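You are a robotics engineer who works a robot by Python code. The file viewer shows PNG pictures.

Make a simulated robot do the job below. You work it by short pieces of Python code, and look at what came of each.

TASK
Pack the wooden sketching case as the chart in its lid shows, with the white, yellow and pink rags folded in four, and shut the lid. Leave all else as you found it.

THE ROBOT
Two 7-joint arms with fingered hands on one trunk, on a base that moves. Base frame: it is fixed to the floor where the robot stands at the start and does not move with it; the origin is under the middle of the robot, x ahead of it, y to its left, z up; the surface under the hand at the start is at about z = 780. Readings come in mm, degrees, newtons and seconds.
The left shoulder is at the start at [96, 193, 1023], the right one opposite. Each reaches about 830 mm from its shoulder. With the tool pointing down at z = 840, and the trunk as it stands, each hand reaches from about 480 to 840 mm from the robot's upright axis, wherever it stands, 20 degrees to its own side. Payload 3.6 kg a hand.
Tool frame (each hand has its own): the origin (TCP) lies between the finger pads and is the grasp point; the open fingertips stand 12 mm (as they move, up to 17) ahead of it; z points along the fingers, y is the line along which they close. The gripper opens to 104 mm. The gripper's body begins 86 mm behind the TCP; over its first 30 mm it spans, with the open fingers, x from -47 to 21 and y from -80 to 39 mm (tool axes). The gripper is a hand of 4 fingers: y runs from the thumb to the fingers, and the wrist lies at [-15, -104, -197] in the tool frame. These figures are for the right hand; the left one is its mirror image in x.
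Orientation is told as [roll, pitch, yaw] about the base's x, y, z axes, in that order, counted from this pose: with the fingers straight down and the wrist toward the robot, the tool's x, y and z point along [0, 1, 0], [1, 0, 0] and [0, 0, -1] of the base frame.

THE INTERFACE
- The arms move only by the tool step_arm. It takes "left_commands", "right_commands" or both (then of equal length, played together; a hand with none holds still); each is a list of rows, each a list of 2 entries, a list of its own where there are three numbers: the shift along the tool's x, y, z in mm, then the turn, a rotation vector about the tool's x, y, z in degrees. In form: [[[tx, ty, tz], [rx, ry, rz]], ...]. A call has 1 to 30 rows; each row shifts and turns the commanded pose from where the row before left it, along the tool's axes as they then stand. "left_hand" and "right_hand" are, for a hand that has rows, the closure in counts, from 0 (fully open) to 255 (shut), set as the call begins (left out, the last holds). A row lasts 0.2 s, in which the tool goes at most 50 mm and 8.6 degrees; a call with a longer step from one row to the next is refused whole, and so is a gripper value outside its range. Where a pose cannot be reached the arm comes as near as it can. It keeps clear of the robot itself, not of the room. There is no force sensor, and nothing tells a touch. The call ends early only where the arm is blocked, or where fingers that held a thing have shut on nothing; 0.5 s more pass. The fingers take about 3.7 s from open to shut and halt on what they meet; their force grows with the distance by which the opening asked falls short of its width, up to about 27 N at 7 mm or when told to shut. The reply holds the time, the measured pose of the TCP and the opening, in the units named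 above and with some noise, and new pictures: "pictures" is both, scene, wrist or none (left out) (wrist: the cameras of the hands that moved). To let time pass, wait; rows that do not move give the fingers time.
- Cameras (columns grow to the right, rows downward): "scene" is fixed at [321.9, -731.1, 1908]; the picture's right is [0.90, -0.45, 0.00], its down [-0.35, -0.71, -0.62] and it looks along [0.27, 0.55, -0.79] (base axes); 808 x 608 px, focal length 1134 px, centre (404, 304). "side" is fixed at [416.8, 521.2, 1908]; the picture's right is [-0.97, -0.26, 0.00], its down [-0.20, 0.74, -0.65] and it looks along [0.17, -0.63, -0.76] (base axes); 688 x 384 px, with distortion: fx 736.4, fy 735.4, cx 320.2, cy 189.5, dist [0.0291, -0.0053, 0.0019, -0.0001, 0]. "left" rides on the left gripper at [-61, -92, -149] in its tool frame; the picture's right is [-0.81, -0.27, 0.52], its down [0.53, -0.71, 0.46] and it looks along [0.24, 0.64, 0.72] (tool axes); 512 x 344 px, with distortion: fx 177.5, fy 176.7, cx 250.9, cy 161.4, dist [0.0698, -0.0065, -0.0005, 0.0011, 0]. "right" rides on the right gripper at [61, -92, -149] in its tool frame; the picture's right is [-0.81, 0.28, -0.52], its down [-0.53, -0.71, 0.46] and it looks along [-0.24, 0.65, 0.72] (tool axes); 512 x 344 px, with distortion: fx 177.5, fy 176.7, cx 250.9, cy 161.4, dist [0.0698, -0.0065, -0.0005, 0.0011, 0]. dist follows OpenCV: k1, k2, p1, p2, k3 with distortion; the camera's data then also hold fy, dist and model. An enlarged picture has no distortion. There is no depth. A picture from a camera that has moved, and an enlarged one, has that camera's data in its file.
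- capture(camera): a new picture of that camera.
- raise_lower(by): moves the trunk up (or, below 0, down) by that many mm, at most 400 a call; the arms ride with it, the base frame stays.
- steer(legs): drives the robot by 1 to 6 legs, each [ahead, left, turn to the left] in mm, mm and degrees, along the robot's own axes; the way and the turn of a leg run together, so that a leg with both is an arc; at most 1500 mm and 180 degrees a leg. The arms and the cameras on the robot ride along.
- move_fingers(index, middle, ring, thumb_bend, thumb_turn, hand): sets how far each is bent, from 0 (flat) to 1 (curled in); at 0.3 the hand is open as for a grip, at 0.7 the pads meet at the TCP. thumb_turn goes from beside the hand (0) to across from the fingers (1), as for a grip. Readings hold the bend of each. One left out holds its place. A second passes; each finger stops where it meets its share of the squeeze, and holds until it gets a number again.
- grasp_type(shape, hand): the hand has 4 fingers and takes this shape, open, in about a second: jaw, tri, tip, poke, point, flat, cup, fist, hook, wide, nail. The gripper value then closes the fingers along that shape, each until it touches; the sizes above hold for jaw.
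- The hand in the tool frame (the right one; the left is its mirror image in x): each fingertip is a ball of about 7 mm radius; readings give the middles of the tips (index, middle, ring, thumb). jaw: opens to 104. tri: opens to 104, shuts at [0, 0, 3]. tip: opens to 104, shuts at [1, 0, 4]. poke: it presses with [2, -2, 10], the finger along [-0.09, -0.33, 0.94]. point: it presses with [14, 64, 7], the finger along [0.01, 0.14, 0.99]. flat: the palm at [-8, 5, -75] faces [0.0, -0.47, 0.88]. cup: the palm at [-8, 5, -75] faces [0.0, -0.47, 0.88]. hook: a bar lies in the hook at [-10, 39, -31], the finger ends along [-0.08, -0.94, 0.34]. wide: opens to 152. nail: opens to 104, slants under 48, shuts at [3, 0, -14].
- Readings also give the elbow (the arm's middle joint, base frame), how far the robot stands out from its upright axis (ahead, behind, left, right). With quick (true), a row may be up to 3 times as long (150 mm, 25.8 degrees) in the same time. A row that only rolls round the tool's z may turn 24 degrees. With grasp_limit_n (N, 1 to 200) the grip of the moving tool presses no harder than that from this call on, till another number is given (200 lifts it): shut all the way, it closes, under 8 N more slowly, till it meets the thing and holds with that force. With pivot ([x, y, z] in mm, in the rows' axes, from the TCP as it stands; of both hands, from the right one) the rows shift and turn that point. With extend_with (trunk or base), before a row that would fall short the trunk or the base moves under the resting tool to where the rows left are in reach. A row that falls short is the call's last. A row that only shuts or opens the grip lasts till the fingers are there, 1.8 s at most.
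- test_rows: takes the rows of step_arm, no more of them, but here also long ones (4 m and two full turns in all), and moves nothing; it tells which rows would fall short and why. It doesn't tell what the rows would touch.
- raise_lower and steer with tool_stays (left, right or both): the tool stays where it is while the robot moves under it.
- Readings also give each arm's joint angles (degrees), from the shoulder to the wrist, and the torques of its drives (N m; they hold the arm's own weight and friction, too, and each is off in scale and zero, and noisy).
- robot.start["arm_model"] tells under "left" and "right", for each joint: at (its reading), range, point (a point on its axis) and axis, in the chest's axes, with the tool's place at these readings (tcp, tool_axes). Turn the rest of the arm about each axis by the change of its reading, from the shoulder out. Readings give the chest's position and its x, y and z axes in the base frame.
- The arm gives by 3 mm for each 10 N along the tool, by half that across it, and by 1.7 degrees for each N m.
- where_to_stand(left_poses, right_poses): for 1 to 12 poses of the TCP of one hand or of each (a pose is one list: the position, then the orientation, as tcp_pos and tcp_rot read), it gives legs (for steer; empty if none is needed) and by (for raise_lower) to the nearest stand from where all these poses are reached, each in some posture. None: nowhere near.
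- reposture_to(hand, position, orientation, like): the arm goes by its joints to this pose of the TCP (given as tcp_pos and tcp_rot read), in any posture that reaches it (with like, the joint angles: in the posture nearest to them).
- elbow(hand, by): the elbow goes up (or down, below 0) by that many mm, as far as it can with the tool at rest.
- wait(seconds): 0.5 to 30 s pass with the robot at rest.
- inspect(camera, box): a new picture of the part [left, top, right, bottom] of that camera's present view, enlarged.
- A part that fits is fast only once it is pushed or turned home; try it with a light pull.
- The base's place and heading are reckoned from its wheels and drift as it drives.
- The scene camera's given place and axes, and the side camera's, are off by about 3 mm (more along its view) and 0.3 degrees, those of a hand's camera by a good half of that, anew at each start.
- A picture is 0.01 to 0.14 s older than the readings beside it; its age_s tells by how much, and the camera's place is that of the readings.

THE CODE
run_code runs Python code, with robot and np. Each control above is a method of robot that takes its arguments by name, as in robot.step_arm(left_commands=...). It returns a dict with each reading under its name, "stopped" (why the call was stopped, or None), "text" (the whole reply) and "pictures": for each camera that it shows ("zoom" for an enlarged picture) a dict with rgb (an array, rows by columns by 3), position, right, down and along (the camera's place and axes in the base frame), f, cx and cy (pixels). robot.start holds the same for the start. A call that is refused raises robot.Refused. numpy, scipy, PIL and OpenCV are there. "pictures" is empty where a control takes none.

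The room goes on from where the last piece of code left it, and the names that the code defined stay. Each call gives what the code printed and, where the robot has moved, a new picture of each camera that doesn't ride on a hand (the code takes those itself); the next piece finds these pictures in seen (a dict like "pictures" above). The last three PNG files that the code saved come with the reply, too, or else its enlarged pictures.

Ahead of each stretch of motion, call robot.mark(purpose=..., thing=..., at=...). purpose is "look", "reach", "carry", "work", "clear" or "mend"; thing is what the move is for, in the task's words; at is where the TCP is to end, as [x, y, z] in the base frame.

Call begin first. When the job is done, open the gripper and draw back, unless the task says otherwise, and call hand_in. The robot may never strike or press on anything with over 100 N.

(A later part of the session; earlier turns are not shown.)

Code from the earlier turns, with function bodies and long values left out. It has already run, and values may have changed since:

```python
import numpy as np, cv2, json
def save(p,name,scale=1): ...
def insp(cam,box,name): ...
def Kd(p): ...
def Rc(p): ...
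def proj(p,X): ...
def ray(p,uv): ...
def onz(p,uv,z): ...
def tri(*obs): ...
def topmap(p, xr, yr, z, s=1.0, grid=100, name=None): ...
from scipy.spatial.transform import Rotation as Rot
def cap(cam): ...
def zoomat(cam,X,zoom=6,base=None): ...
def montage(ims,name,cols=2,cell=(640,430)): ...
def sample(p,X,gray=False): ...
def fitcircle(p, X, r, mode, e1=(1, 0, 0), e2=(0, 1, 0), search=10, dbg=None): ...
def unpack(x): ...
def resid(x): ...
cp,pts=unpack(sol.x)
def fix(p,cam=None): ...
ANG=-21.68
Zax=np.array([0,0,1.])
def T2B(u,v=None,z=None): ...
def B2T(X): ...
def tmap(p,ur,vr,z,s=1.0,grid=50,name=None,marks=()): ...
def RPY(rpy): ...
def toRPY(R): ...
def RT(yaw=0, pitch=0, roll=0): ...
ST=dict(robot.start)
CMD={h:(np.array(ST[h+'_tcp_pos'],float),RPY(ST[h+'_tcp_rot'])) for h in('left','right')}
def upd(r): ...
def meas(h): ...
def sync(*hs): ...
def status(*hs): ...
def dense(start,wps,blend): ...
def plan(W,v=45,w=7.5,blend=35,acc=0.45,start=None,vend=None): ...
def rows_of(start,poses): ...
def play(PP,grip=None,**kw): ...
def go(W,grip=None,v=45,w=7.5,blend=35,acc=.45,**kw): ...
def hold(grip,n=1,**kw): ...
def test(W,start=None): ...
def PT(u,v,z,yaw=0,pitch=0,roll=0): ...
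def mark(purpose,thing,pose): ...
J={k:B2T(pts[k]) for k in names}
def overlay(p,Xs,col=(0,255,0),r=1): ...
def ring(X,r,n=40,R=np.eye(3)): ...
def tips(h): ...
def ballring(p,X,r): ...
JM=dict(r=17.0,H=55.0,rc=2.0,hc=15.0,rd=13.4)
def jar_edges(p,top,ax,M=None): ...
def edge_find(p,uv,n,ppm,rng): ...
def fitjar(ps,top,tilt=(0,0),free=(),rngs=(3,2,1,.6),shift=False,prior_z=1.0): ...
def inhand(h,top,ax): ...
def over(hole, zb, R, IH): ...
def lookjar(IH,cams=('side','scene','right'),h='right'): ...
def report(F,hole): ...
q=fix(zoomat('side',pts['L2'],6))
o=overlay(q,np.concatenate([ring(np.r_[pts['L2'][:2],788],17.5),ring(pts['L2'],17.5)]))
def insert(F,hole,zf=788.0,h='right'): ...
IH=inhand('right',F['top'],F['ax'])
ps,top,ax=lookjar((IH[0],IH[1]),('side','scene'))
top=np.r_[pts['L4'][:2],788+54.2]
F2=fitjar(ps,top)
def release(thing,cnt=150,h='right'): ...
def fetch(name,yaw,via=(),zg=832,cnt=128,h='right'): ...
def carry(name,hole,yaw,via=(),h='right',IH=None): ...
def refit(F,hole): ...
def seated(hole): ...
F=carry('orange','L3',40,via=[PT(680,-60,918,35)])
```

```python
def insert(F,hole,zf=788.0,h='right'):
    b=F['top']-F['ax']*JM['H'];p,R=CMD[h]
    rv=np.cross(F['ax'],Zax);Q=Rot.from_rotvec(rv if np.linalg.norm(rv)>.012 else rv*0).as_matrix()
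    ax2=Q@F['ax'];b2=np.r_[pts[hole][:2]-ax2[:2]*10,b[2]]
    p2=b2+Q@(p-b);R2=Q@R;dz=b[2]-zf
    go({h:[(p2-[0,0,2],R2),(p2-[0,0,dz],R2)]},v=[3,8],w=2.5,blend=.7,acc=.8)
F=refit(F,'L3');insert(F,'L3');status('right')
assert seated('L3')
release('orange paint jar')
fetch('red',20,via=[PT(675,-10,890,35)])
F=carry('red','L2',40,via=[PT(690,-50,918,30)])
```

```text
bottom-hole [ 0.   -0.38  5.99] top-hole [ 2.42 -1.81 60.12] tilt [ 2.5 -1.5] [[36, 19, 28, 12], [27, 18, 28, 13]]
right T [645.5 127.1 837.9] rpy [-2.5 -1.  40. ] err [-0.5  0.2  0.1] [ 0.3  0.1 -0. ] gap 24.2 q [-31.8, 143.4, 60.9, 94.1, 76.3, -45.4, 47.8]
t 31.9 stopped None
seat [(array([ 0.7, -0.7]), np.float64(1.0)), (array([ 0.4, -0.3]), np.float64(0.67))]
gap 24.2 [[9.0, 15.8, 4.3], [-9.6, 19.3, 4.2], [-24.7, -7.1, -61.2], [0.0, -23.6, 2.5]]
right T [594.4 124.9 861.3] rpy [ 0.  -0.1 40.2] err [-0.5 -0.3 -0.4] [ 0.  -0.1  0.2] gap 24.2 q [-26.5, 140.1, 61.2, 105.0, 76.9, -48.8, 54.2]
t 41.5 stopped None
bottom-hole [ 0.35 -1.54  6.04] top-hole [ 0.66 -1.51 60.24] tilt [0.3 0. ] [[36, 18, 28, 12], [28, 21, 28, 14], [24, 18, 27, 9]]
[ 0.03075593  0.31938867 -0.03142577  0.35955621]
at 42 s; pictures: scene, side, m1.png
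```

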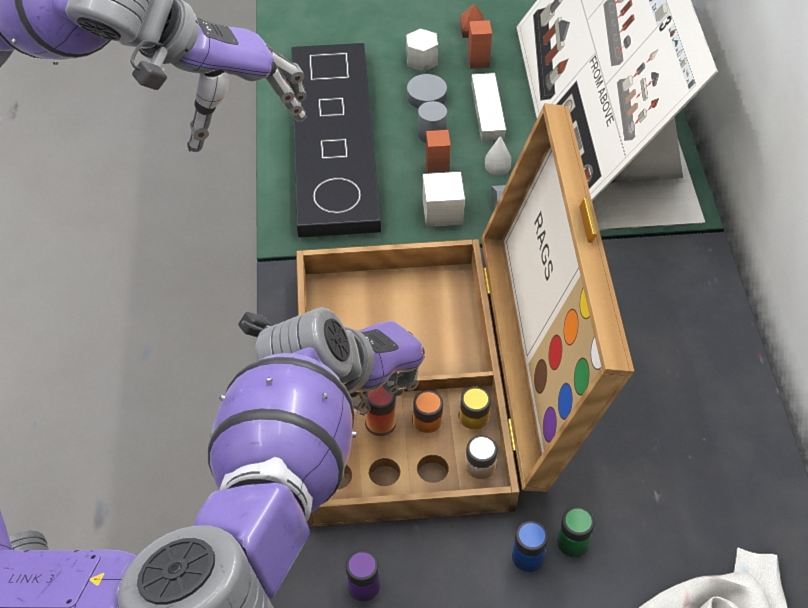

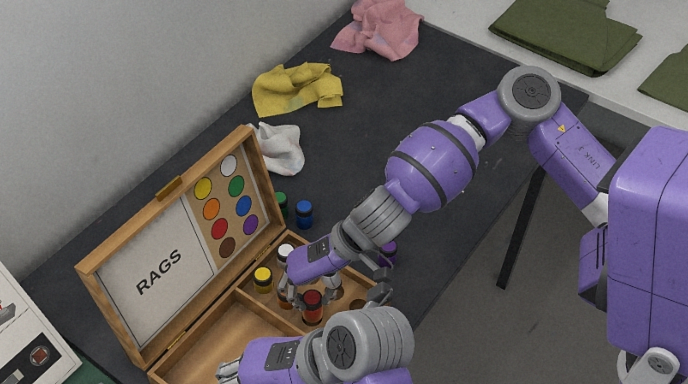

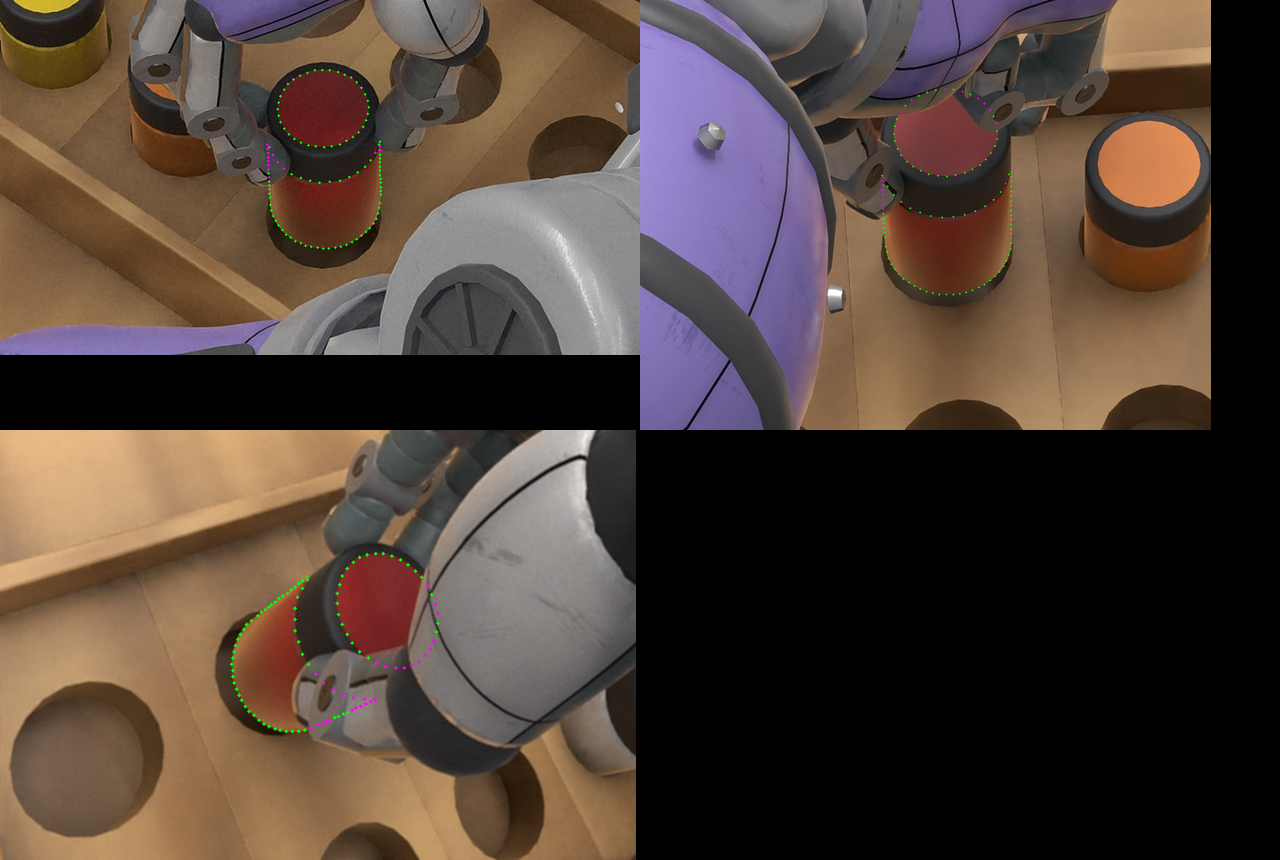

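```python
F=refit(F,'L2');insert(F,'L2');status('right')
assert seated('L2')
release('red paint jar')
u,v,_=J['blue']
W=[(CMD['right'][0]*[1,1,0]+[0,0,880],CMD['right'][1]),PT(680,0,890,0),PT(u,v,880,-35),PT(u,v,832,-35)]
txt=test({'right':W});print(txt[:300]);assert txt.startswith('every')
fetch('blue',-35,via=[PT(680,0,890,0)],cnt=140)
F=carry('blue','R2',40,via=[PT(670,0,918,0)])
```

```text
bottom-hole [ 0.4  -1.71  5.78] top-hole [ 0.73 -1.71 59.98] tilt [ 0.3 -0. ] [[36, 20, 28, 15], [28, 22, 28, 15]]
right T [593.9 127.1 838. ] rpy [ 0.   0.  40.2] err [-0.6  0.2 -0.1] [0.  0.  0.2] gap 24.2 q [-28.8, 140.8, 59.9, 105.3, 73.0, -46.9, 57.2]
t 43.0 stopped None
seat [(array([ 0.6, -0.3]), np.float64(1.0)), (array([ 0.6, -0.3]), np.float64(0.63))]
every row is in reach
right fingertips at the last pose, as now bent (base frame): [[694.0, -331.0, 827.0], [681.0, -341.0, 827.0], [648.0, -320.0, 887.0], [656.0, -287.0, 828.0]]
gap 25.4 [[7.5, 19.0, 3.8], [-9.3, 19.4, 4.0], [-25.2, -6.8, -60.6], [0.2, -22.4, 2.8]]
right T [594.8  61.7 861.2] rpy [ 0.3  0.1 39.9] err [-0.1  0.3 -0.5] [ 0.3  0.2 -0.1] gap 26.1 q [-27.4, 127.6, 63.9, 111.2, 76.2, -51.5, 47.4]
t 53.0 stopped None
bottom-hole [0.55 1.39 3.97] top-hole [ 2.34  0.57 58.13] tilt [ 1.9 -0.9] [[36, 21, 28, 12], [23, 17, 28, 11], [26, 16, 28, 12]]
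[0.09421154 0.29485467 0.07572423 0.6290284 ]
at 53 s; pictures: scene, side, m1.png
```

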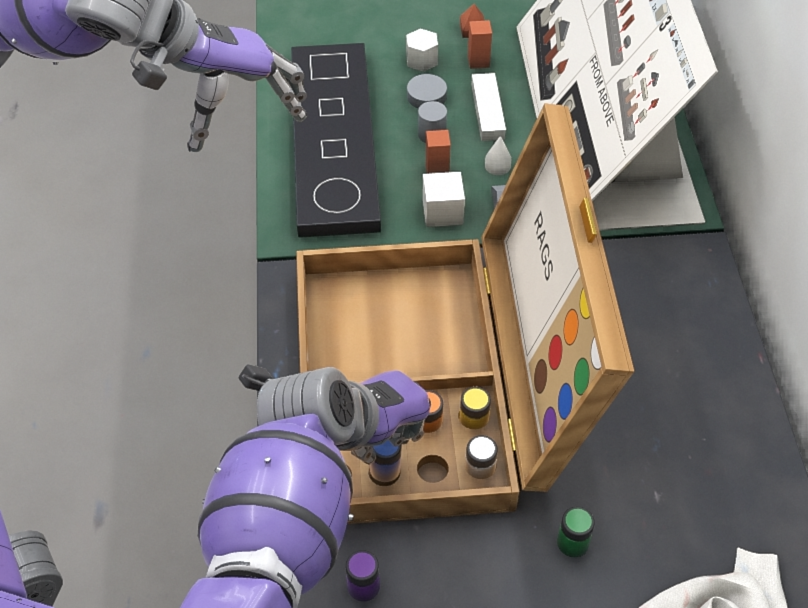

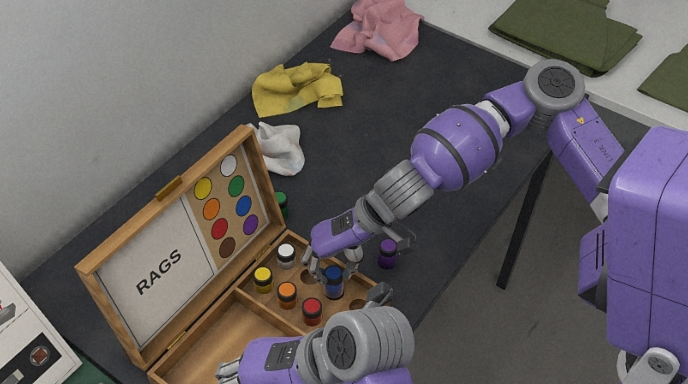

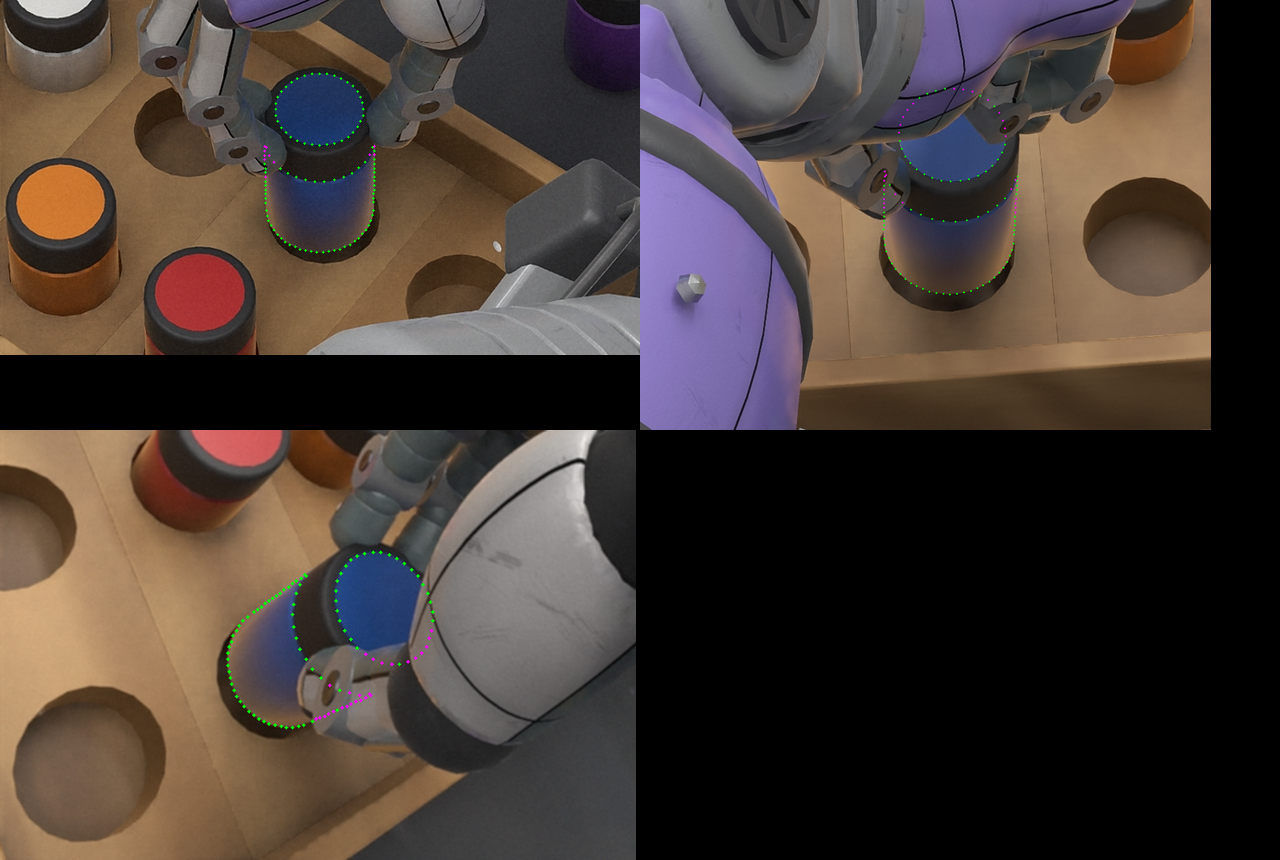

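```python
F=refit(F,'R2');insert(F,'R2');status('right')
assert seated('R2')
release('blue paint jar')
fetch('green',0,via=[PT(680,-32,888,8)])
F=carry('green','R3',40,via=[PT(680,-30,918,8)])
```

```text
bottom-hole [0.62 1.22 3.67] top-hole [ 2.47  0.39 57.83] tilt [ 2.  -0.9] [[36, 21, 28, 12], [22, 17, 28, 13]]
right T [592.8  61.1 840.2] rpy [-2.  -1.  39.9] err [0.3 0.1 0. ] [-0.1 -0.1 -0.1] gap 26.1 q [-28.9, 127.9, 62.0, 113.6, 68.8, -50.6, 52.5]
t 54.4 stopped None
seat [(array([ 0.9, -0.4]), np.float64(1.0)), (array([ 0.9, -0.5]), np.float64(0.53))]
gap 27.7 [[9.1, 17.7, 2.3], [-8.8, 19.7, 3.4], [-25.6, -6.9, -60.0], [-0.3, -22.1, 3.6]]
right T [647.7  62.  861.5] rpy [ 0.2  0.  39.8] err [-0.5  0.6 -0.2] [ 0.2  0.1 -0.2] gap 25.7 q [-30.8, 131.0, 65.3, 98.2, 82.6, -48.9, 36.2]
t 64.2 stopped None
bottom-hole [ 0.73 -0.12  6.03] top-hole [ 1.42 -0.76 60.23] tilt [ 0.7 -0.7] [[36, 22, 28, 11], [19, 16, 28, 14], [27, 14, 28, 10]]
[ 0.14122433  0.51416387  0.29885605 -0.01610424]
at 64 s; pictures: scene, side, m1.png
```

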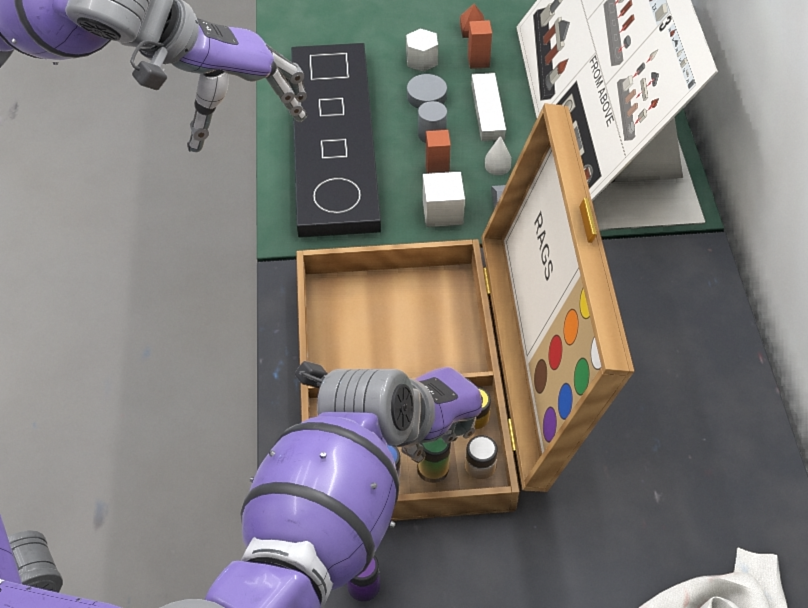

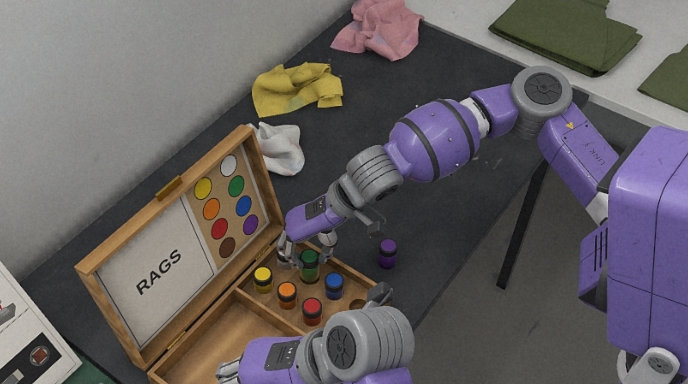

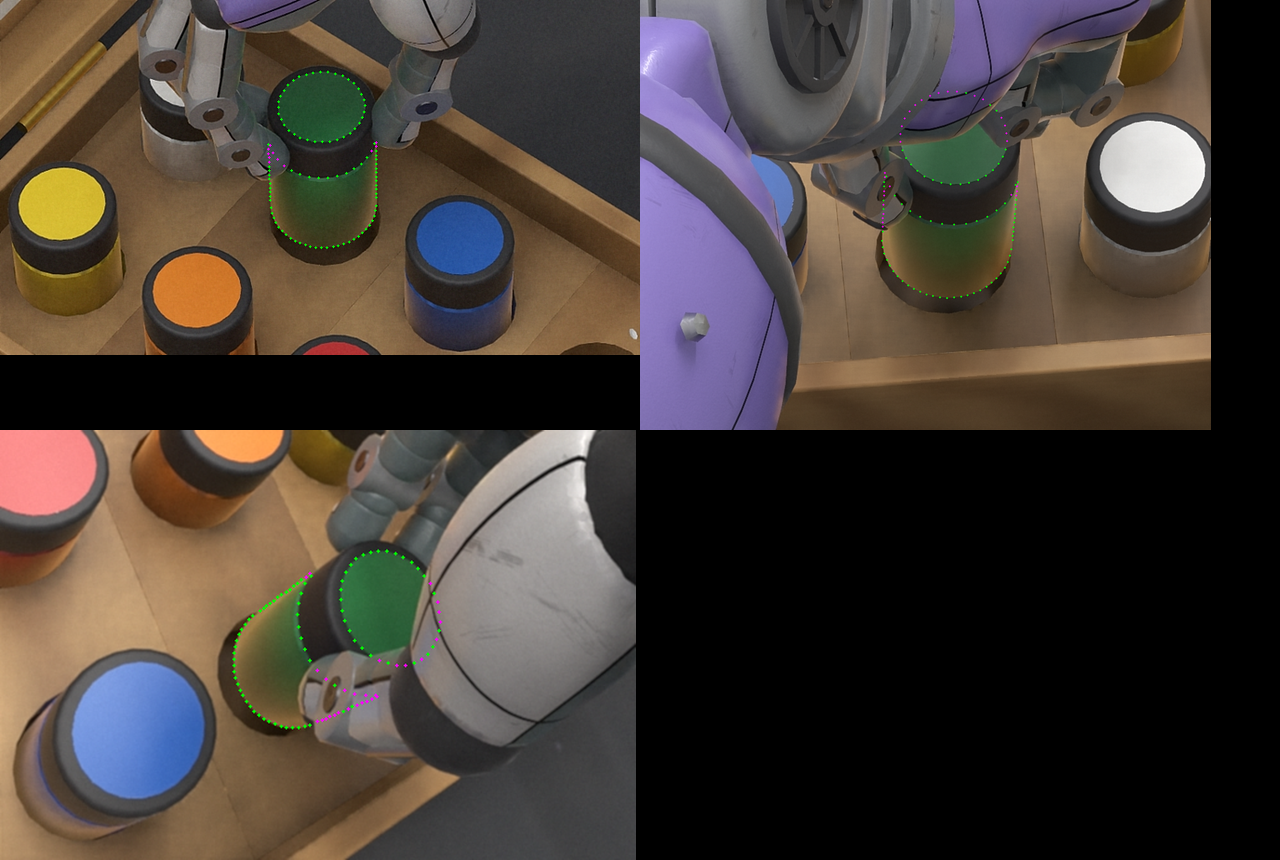

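```python
F=refit(F,'R3');insert(F,'R3');status('right')
assert seated('R3')
release('green paint jar')
fetch('purple',40)
F=carry('purple','R1',40)
```

```text
bottom-hole [ 0.91 -0.37  5.52] top-hole [ 1.57 -1.06 59.71] tilt [ 0.7 -0.7] [[36, 22, 28, 13], [19, 17, 28, 14]]
right T [646.7  62.6 837.8] rpy [-0.9  0.  39.8] err [ 0.1  0.3 -0.5] [ 0.1  0.1 -0.2] gap 25.7 q [-32.4, 131.6, 63.5, 99.2, 78.3, -46.9, 39.4]
t 65.5 stopped None
seat [(array([ 0.7, -0.3]), np.float64(1.0)), (array([0.5, 0.5]), np.float64(0.58))]
gap 27.7 [[8.9, 18.0, 3.7], [-9.0, 20.1, 4.0], [-26.1, -7.6, -59.6], [0.4, -23.7, 3.2]]
right T [541.4  61.7 861.4] rpy [ 0.  -0.1 40.1] err [-0.1  0.3 -0.3] [ 0.  -0.1  0.1] gap 25.7 q [-26.0, 125.0, 64.8, 123.3, 70.3, -56.1, 57.8]
t 73.6 stopped None
bottom-hole [0.76 0.14 7.01] top-hole [ 0.52  0.84 61.2 ] tilt [-0.3  0.7] [[35, 12, 9, 9], [21, 18, 28, 12], [29, 16, 28, 9]]
[ 0.4363736   1.28493606 -0.20669116  0.72023534]
at 74 s; pictures: scene, side, m1.png
```

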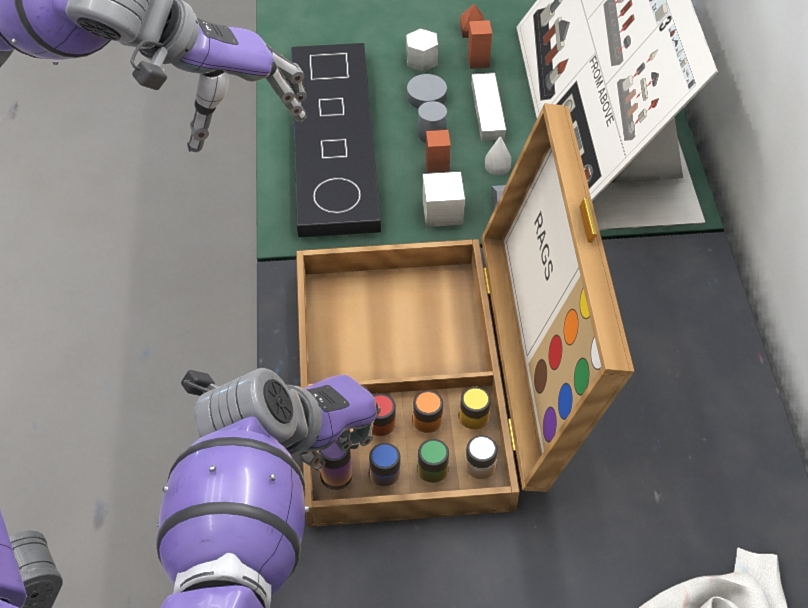

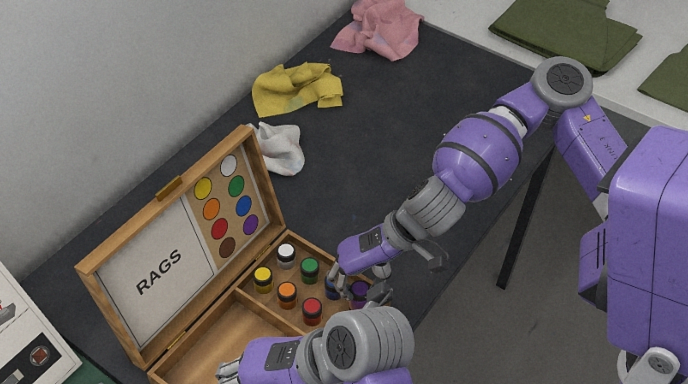

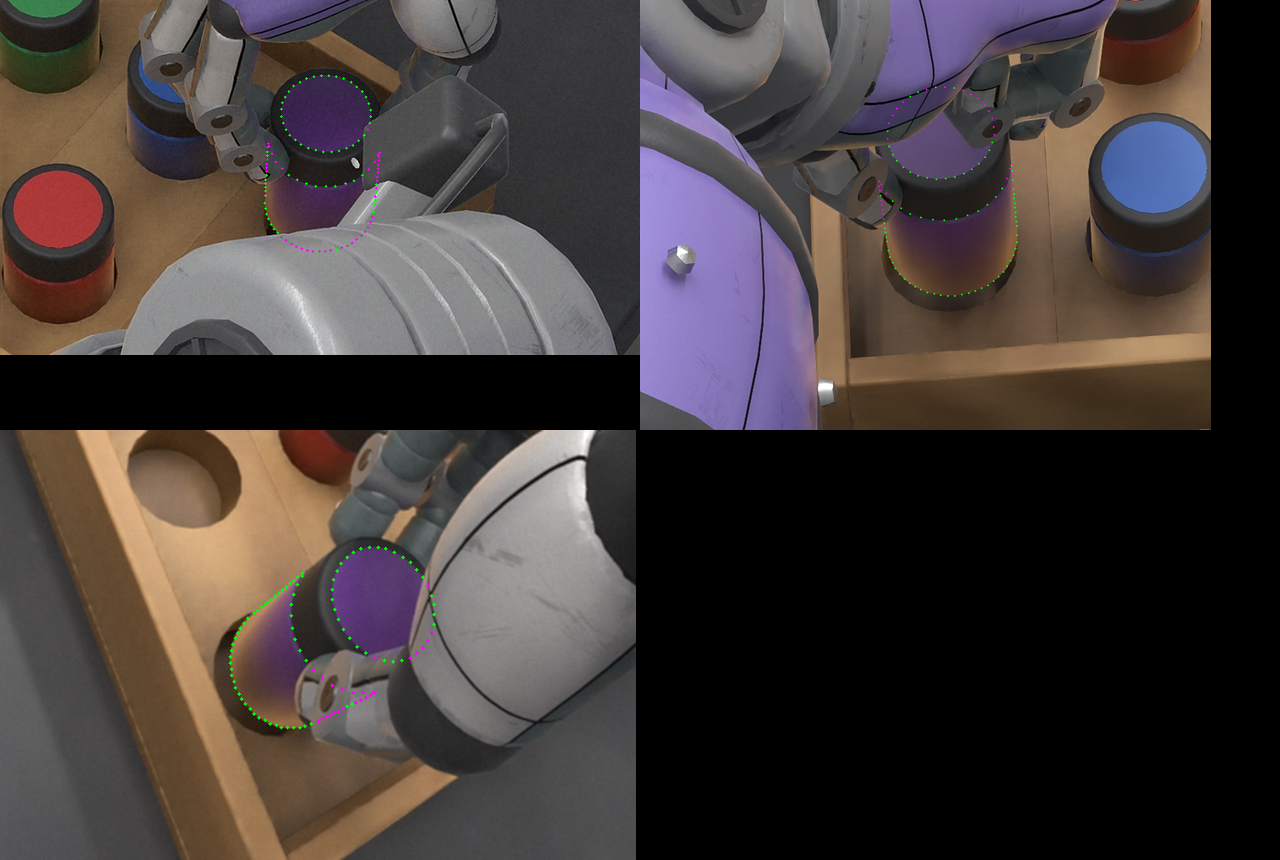

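```python
F=refit(F,'R1');insert(F,'R1');status('right')
print(seated('R1'))
a=zoomat('side',T2B(900,-130,800),6);b=zoomat('scene',T2B(930,-100,800),3);
c_=zoomat('right',T2B(900,-150,800),5);d=zoomat('side',T2B(950,-600,800),5)
montage([a,b,c_,d],'m1.png',cell=(688,460))
save(cap('right'),'m2.png',2)
```

```text
bottom-hole [ 1.08 -0.54  5.65] top-hole [ 0.9   0.12 59.85] tilt [-0.2  0.7] [[35, 11, 9, 9], [22, 17, 28, 14]]
right T [540.4  61.2 837.7] rpy [ 0.7 -0.2 40.1] err [-0.2 -0.1 -0.5] [0.  0.1 0.1] gap 25.4 q [-28.7, 124.8, 63.1, 123.7, 66.1, -53.6, 60.1]
t 75.0 stopped None
seat [(array([ 0.1, -0.5]), np.float64(0.83)), (array([ 1.4, -2.9]), np.float64(0.33))]
True
at 75 s; pictures: scene, side, m1.png, m2.png
```

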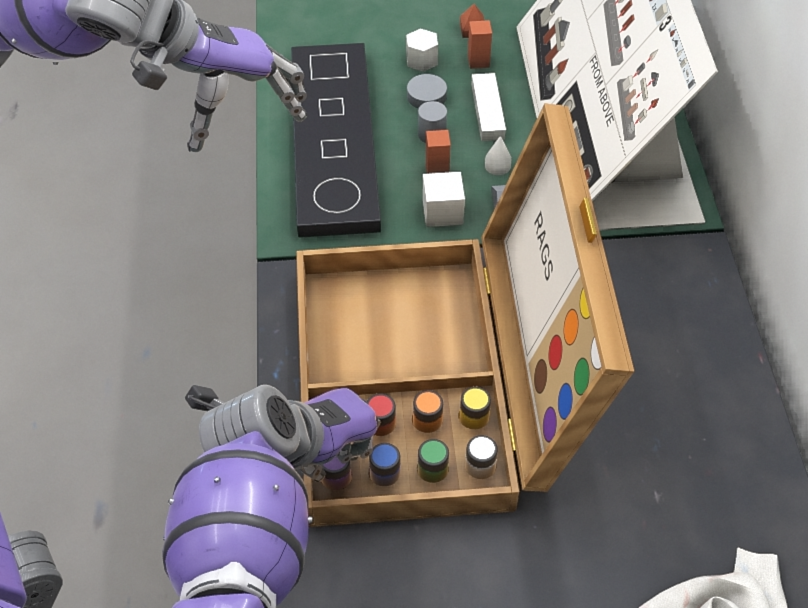

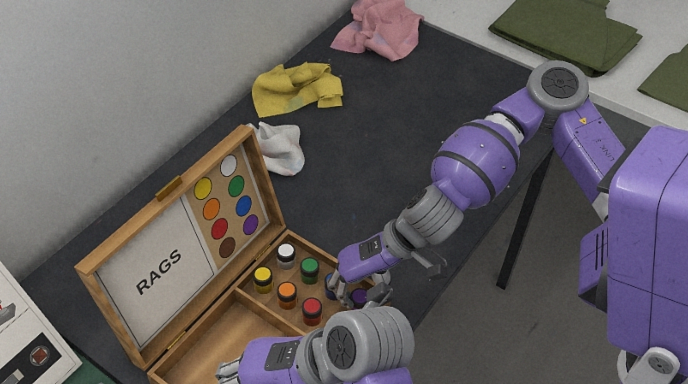

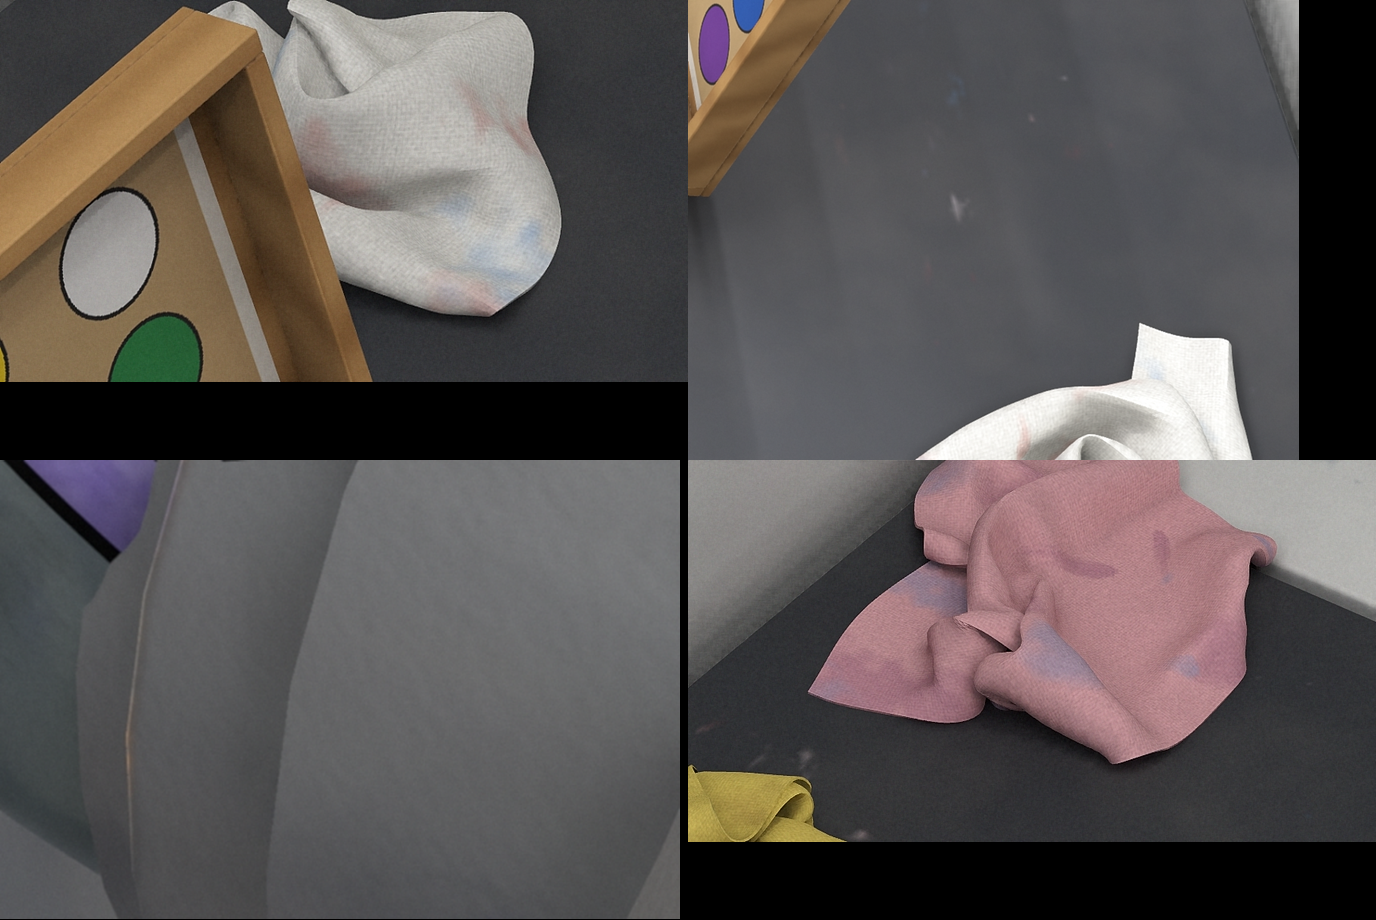

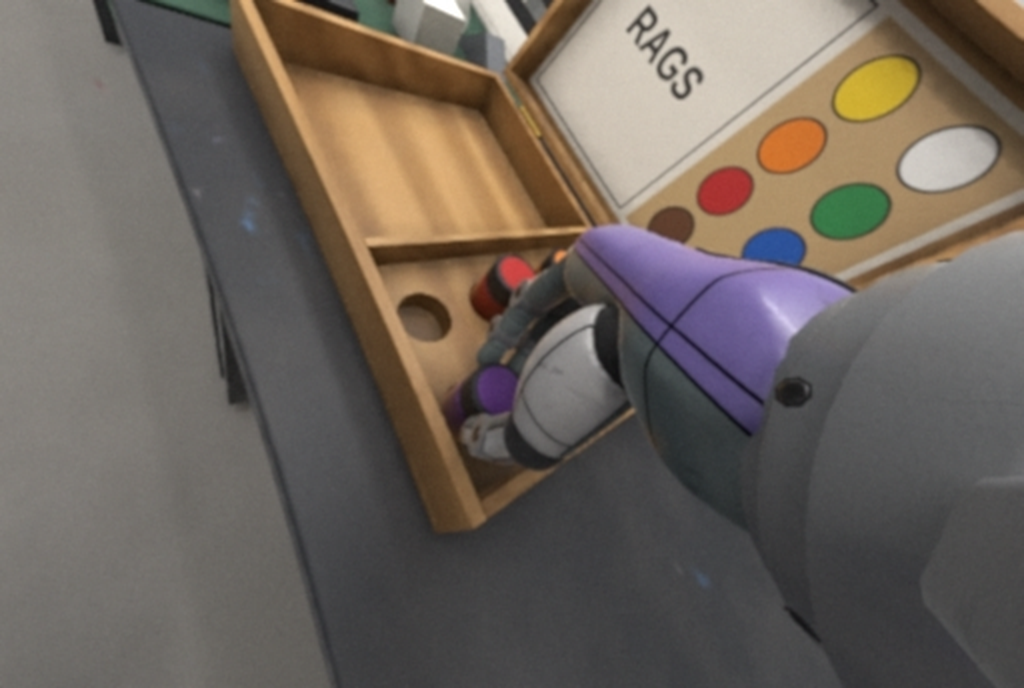

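```python
AM=robot.start['arm_model']
def chest(): return np.array(ST['chest position'],float),np.array(ST['chest axes'],float).T
def fk(h,q,full=False):
    m=AM[h];R=np.eye(3);t=np.zeros(3);ax=[];pt=[]
    for i in range(7):
        a=np.array(m['axis'][i]);a=a/np.linalg.norm(a);p=np.array(m['point'][i])
        ax.append(R@a);pt.append(R@p+t)
        Q=cv2.Rodrigues(a*np.radians(q[i]-m['at'][i]))[0];t=R@(p-Q@p)+t;R=R@Q
    p=R@np.array(m['tcp'])+t;Rt=R@np.array(m['tool_axes']).T
    return (p,Rt,np.array(ax),np.array(pt)) if full else (p,Rt)
c0,C0=chest()
for h in('left','right'):
    p,R=fk(h,ST[h+'_joint angles']);print(h,(C0@p+c0).round(1),ST[h+'_tcp_pos'],toRPY(C0@R).round(1),ST[h+'_tcp_rot'])
def ik(h,pose,q0,ch=None,it=60):
    c,C=ch or chest();p=C.T@(pose[0]-c);R=C.T@pose[1];rg=np.array(AM[h]['range']);lo,hi=rg[:,0]+2,rg[:,1]-2;q=np.clip(np.array(q0,float),lo,hi)
    for k in range(it):
        pp,RR,ax,pt=fk(h,q,True);e=np.r_[p-pp,200*cv2.Rodrigues(R@RR.T)[0].ravel()]
        if np.linalg.norm(e)<.7: return q,0.
        Jm=np.r_[np.cross(ax,pp-pt).T,200*ax.T];fr=np.ones(7,bool)
        for _ in range(3):
            Jf=Jm*fr;dq=np.degrees(Jf.T@np.linalg.solve(Jf@Jf.T+100*np.eye(6),e));bad=((q<=lo)&(dq<0))|((q>=hi)&(dq>0))
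            if not bad.any(): break
            fr&=~bad
        q=np.clip(q+dq*min(1,15/max(1e-6,np.abs(dq).max())),lo,hi)
    return q,np.linalg.norm(e)
qseed=[-10,115,40,100,90,-45,20]
for yaw in (0,30):
  print('yaw',yaw,'(rows x, cols y from 300 to -600)')
  for x in range(900,299,-50):
    print(x,''.join('#' if ik('right',(np.array([x,y,790.]),RPY([0,0,yaw])),qseed,it=40)[1]==0 else '.' for y in range(300,-601,-50)))
def pl(p): return [round(float(x),1) for x in list(p[0])+list(toRPY(p[1]))]
for Lp,Rp in [([PT(975,-60,790,0),PT(600,-200,790,0),PT(620,267,800,30)],[PT(980,-640,835,-10),PT(600,-460,790,0),PT(1000,-230,790,20)]),
              ([PT(900,-120,790,0),PT(600,-200,790,0),PT(620,267,800,30)],[PT(880,-360,790,0),PT(600,-460,790,0)])]:
    r=robot.where_to_stand(left_poses=[pl(p) for p in Lp],right_poses=[pl(p) for p in Rp]);print(r['text'])
```

```text
left [ 567.7  151.1 1059.5] [567.6, 151.0, 1059.8] [-0.  0.  0.] [-0.1, 0.0, 0.0]
right [ 525.2 -142.6  837.8] [524.8, -142.8, 837.7] [ 0.8 -0.2 18.4] [0.7, -0.2, 18.4]
yaw 0 (rows x, cols y from 300 to -600)
900 ...................
850 ...................
800 ...................
750 ...........####....
700 ..........#######..
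650 .........#########.
600 ........###########
550 ........###########
500 .......############
450 .......############
400 .............######
350 ..............#####
300 ...............####
yaw 30 (rows x, cols y from 300 to -600)
900 ...................
850 ...................
800 ...................
750 ...................
700 .........######....
650 ........#########..
600 .......###########.
550 .......############
500 ......#############
450 ......#############
400 ......#....########
350 .............######
300 .............######
legs: [[300.0, -375.0, 0.0]]
by: 200.0
legs: [[225.0, -225.0, 0.0], [0.0, 0.0, -30.0]]
by: 100.0
at 75 s; pictures: scene, side
```

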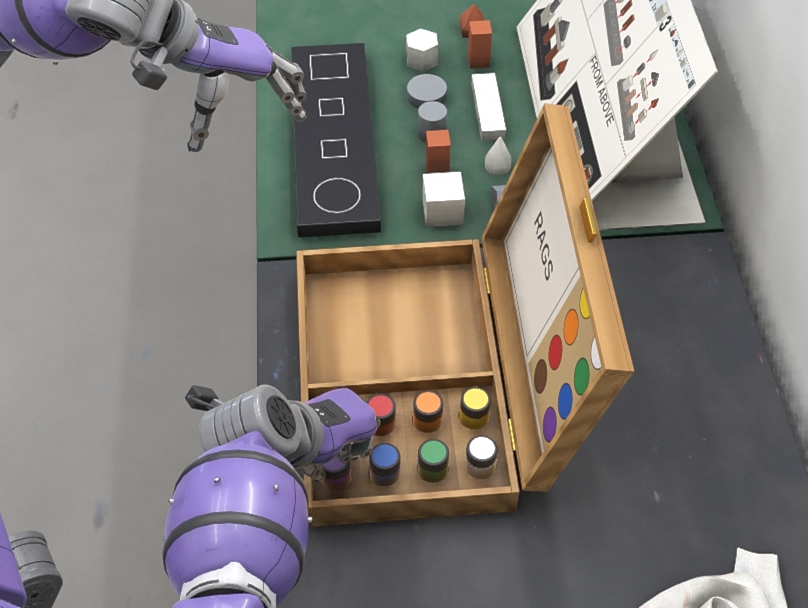

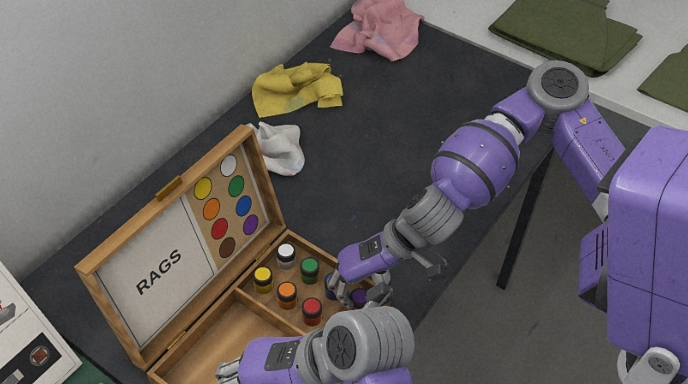

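```python
ps=fix(cap('scene'));pd=fix(cap('side'));plf=fix(cap('left'));pr=fix(cap('right'))
for z in(0,100,200): print('wheel',z,onz(ps,(45,560),z).round())
print('leg foot',B2T(onz(pd,(501,288),0)).round(), 'leg2',B2T(onz(pr,(118,201),0)).round())
a=insp('side',[470,100,688,384],'z1');b=insp('scene',[0,440,220,608],'z2')
montage([a,b,plf,pr],'m1.png',cell=(688,460))
import os
for f in ('z1.png','z2.png'): os.remove(f)
```

```text
wheel 0 [131. 364.   0.]
wheel 100 [141. 307. 100.]
wheel 200 [151. 249. 200.]
leg foot [ 488. -677.    0.] leg2 [489. 359.   0.]
z1 (382, 688, 3) {'position': array([ 416.8,  521.2, 1908. ]), 'right': array([-0.9662, -0.2578,  0.    ]), 'down': array([-0.1964,  0.7359, -0.648 ]), 'along': array([ 0.1671, -0.6261, -0.7616]), 'f': 993.0, 'cx': 189.8, 'cy': 120.7, 'age_s': 0.108}
z2 (608, 808, 3) {'position': array([ 321.9, -731.1, 1908. ]), 'right': array([ 0.8956, -0.445 ,  0.    ]), 'down': array([-0.3507, -0.7058, -0.6155]), 'along': array([ 0.2738,  0.5512, -0.7882]), 'f': 4106.0, 'cx': 1462.1, 'cy': -492.2, 'age_s': 0.102}
at 75 s; pictures: m1.png
```

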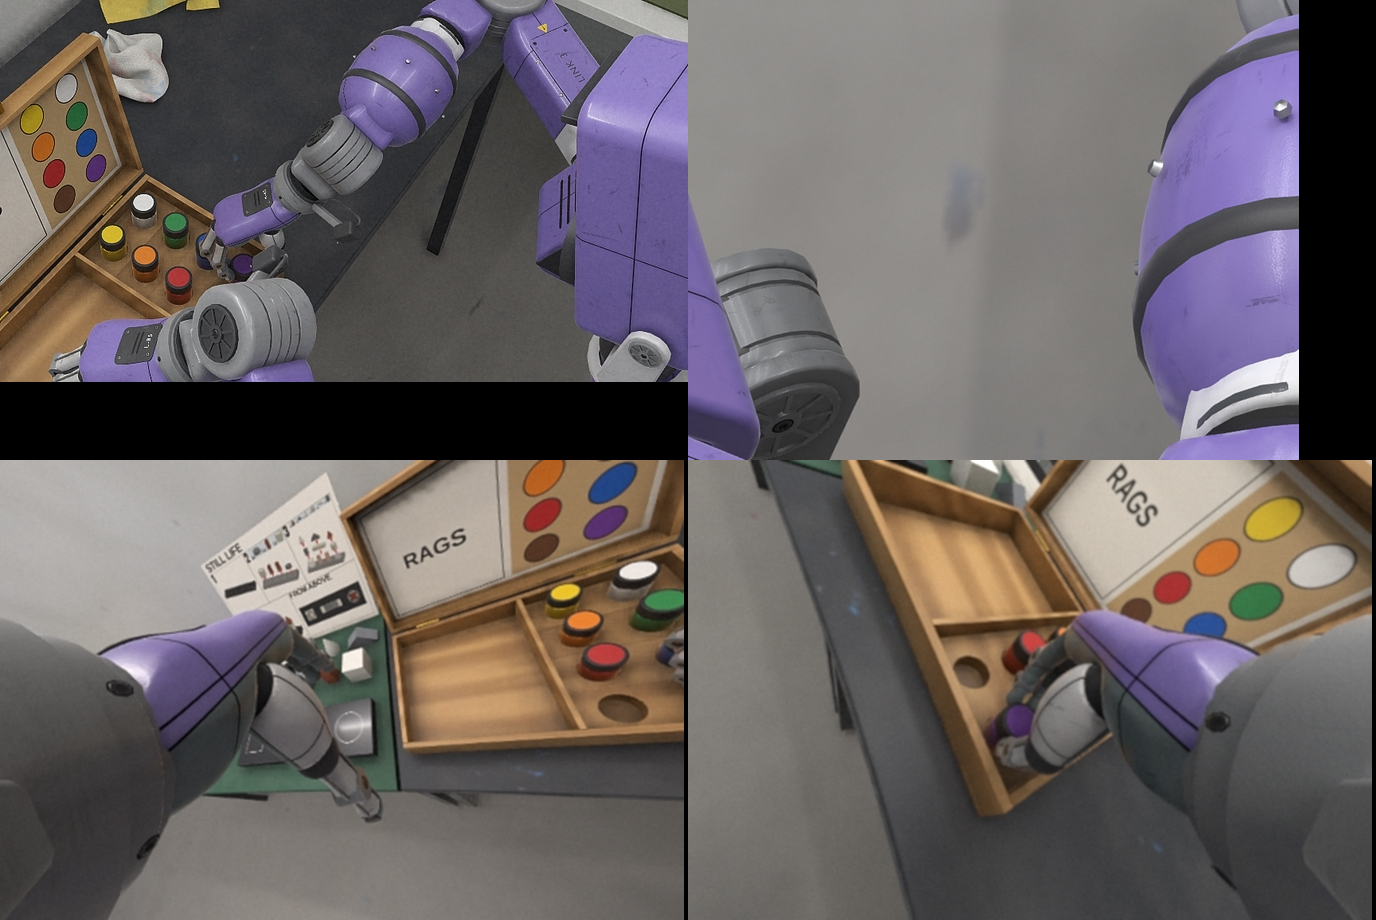

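```python
def ony(p,uv,y):
    o,v=ray(p,uv); return o+v*(y-o[1])/v[1]
for uv in[(593,237),(592,285),(608,175),(612,135),(650,127),(608,350),(600,300)]:
    print(uv,[ony(pd,uv,y).round().tolist() for y in(-60,0,60,110)])
for uv in[(15,533),(47,537),(62,575),(55,608)]:
    print(uv,[ony(ps,uv,y).round().tolist() for y in(-50,0,50)])
print(proj(pd,np.array([[200,0,620],[200,0,780],[250,0,780],[150,0,780],[290,0,100],[250,-250,100]])).round())
r=robot.test_rows(right_commands=rows_of(CMD['right'],[(np.array([900,-300,800.]),RPY([0,0,0]))]));print(r['text'])
r=robot.test_rows(right_commands=rows_of(CMD['right'],[(np.array([450,100,800.]),RPY([0,0,0]))]));print(r['text'])
ql=ST['left_joint angles']
for yaw in (0,-30):
  print('left yaw',yaw,'(rows x, cols y from 600 to -300)')
  for x in range(800,299,-50):
    print(x,''.join('#' if ik('left',(np.array([x,y,790.]),RPY([0,0,yaw])),ql,it=50)[1]==0 else '.' for y in range(600,-301,-50)))
```

```text
(593, 237) [[244.0, -60.0, 1216.0], [262.0, 0.0, 1287.0], [280.0, 60.0, 1359.0], [295.0, 110.0, 1418.0]]
(592, 285) [[220.0, -60.0, 1124.0], [241.0, 0.0, 1205.0], [261.0, 60.0, 1286.0], [278.0, 110.0, 1353.0]]
(608, 175) [[258.0, -60.0, 1321.0], [274.0, 0.0, 1381.0], [291.0, 60.0, 1442.0], [304.0, 110.0, 1492.0]]
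(612, 135) [[270.0, -60.0, 1378.0], [285.0, 0.0, 1432.0], [300.0, 60.0, 1487.0], [313.0, 110.0, 1533.0]]
(650, 127) [[240.0, -60.0, 1397.0], [258.0, 0.0, 1450.0], [277.0, 60.0, 1502.0], [292.0, 110.0, 1546.0]]
(608, 350) [[161.0, -60.0, 985.0], [188.0, 0.0, 1080.0], [214.0, 60.0, 1175.0], [236.0, 110.0, 1254.0]]
(600, 300) [[203.0, -60.0, 1096.0], [225.0, 0.0, 1180.0], [247.0, 60.0, 1264.0], [266.0, 110.0, 1333.0]]
(15, 533) [[190.0, -50.0, 800.0], [181.0, 0.0, 718.0], [171.0, 50.0, 637.0]]
(47, 537) [[217.0, -50.0, 766.0], [209.0, 0.0, 682.0], [201.0, 50.0, 599.0]]
(62, 575) [[211.0, -50.0, 674.0], [203.0, 0.0, 583.0], [194.0, 50.0, 493.0]]
(55, 608) [[185.0, -50.0, 605.0], [175.0, 0.0, 510.0], [165.0, 50.0, 414.0]]
[[521. 478.]
 [542. 442.]
 [510. 433.]
 [576. 450.]
 [433. 549.]
 [466. 447.]]
right hand would fall short: row 1 (row 1: joint 2 at its end (1 is at the shoulder); short by 158.0 mm and 7.0 degrees; no clear posture reaches the last pose from here; it does with the base 200.0 mm ahead and 0.0 to the left; with extend_with the robot looks for a place from which the rows are in reach)
right fingertips at the last pose, as now bent (base frame): [[917.0, -290.0, 796.0], [919.0, -308.0, 796.0], [896.0, -324.0, 866.0], [877.0, -299.0, 797.0]]
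right hand would fall short: row 1 (row 1: joint 2 at its end (1 is at the shoulder); short by 126.0 mm and 9.0 degrees; another posture of the arm reaches the last pose; with extend_with the robot looks for a place from which the rows are in reach)
right fingertips at the last pose, as now bent (base frame): [[467.0, 109.0, 796.0], [469.0, 91.0, 796.0], [446.0, 75.0, 866.0], [427.0, 100.0, 797.0]]
left yaw 0 (rows x, cols y from 600 to -300)
800 ........##.........
750 ....##########.....
700 ..##############...
650 .###############...
600 #################..
550 #################..
500 ##################.
450 ##################.
400 ######......#####..
350 #####........####..
300 ####.........###...
left yaw -30 (rows x, cols y from 600 to -300)
800 ...................
750 ......########.....
700 ....############...
650 ..###############..
600 .#################.
550 ##################.
500 ##################.
450 ###################
400 ########....######.
350 ######........####.
300 ######........####.
at 75 s; pictures: scene, side
```

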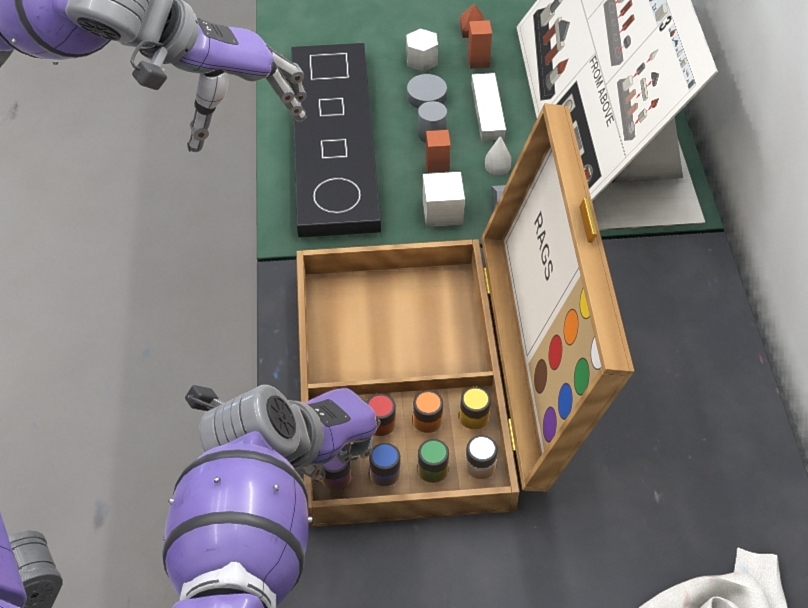

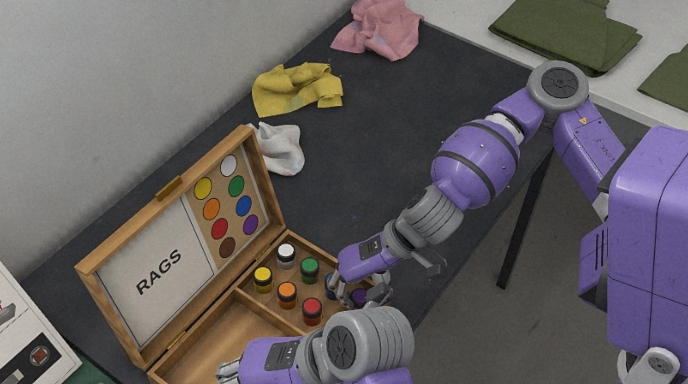

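```python
release('purple paint jar')
tg=(np.array([490,-215,985.]),RPY([0,0,8]));mark('clear','purple paint jar',tg)
go({'right':[(CMD['right'][0]+[0,0,60],CMD['right'][1]),tg]},{'right':140},v=[30,45],blend=30)
def leg_to(u,v,yaw):
    x,y,hd=ST['robot x, y, heading'];d=(T2B(u,v,0)[:2]-[x,y]);a=np.radians(hd)
    d=np.array([[np.cos(a),np.sin(a)],[-np.sin(a),np.cos(a)]])@d;th=np.radians(yaw+ANG-hd)
    Vm=np.eye(2) if abs(th)<1e-6 else np.array([[np.sin(th),-(1-np.cos(th))],[1-np.cos(th),np.sin(th)]])/th
    w=np.linalg.solve(Vm,d);return [round(float(w[0]),1),round(float(w[1]),1),round(float(np.degrees(th)),2)]
lg=leg_to(205,-280,0);print(lg)
mark('reach','white rag',T2B(772,-129,1060))
r=upd(robot.steer(legs=[lg]));print(r['text']);sync();status()
save(cap('left'),'m1.png',2);save(cap('right'),'m2.png',2)
```

```text
[148.8, -315.9, -21.38]
time_s: 81.8
left_tcp_pos: [670.6, -395.0, 1059.9]
left_tcp_rot: [-0.1, 0.0, -20.9]
left_finger_gap: 103.7
left_shape: jaw
left_bend: [0.3, 0.3, 0.3, 0.3, 0.97]
left_fingertips: [[-6.0, 57.6, 3.3], [10.8, 59.4, 4.1], [28.1, 60.3, -0.6], [-0.2, -58.3, 1.6]]
left_joint angles: [145.5, 41.7, -71.1, 98.5, 77.5, -98.3, 53.7]
left_joint torques: [14.87, 0.03, 5.4, -1.76, -0.31, 0.58, 0.2]
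left_elbow: [531.0, -97.0, 1113.0]
right_tcp_pos: [467.1, -709.3, 984.6]
right_tcp_rot: [-0.1, -0.1, -12.9]
right_finger_gap: 46.0
right_shape: tri
right_bend: [0.52, 0.52, 0.95, 0.52, 1.0]
right_fingertips: [[9.5, 29.8, 3.9], [-8.4, 30.9, 4.3], [-25.1, -7.1, -55.1], [-0.1, -30.7, 3.0]]
right_joint angles: [-7.2, 114.4, 69.4, 123.3, 89.1, -73.8, 50.3]
right_joint torques: [6.9, 4.65, 5.62, -3.89, -0.65, 0.53, -0.05]
right_elbow: [116.0, -843.0, 1127.0]
trunk travel left (down, up): [-251.0, 286.0]
robot x, y, heading: [86.6, -334.8, -21.0]
stands out: [640.0, 290.0, 450.0, 540.0]
chest position: [161.2, -361.7, 1035.1]
chest axes: [[0.7485, -0.2868, -0.5979], [0.3577, 0.9339, -0.0003], [0.5584, -0.2136, 0.8016]]
left T [ 769.1 -119.3 1059.9] rpy [-0.1  0.   0.8] err [0. 0. 0.] [0. 0. 0.] gap 103.7 q [145.5, 41.7, -71.1, 98.5, 77.5, -98.3, 53.7]
right T [ 696.1 -486.6  984.6] rpy [-0.1 -0.1  8.8] err [0. 0. 0.] [0. 0. 0.] gap 46.0 q [-7.2, 114.4, 69.4, 123.3, 89.1, -73.8, 50.3]
t 81.8 stopped None
at 82 s; pictures: scene, side, m1.png, m2.png
```

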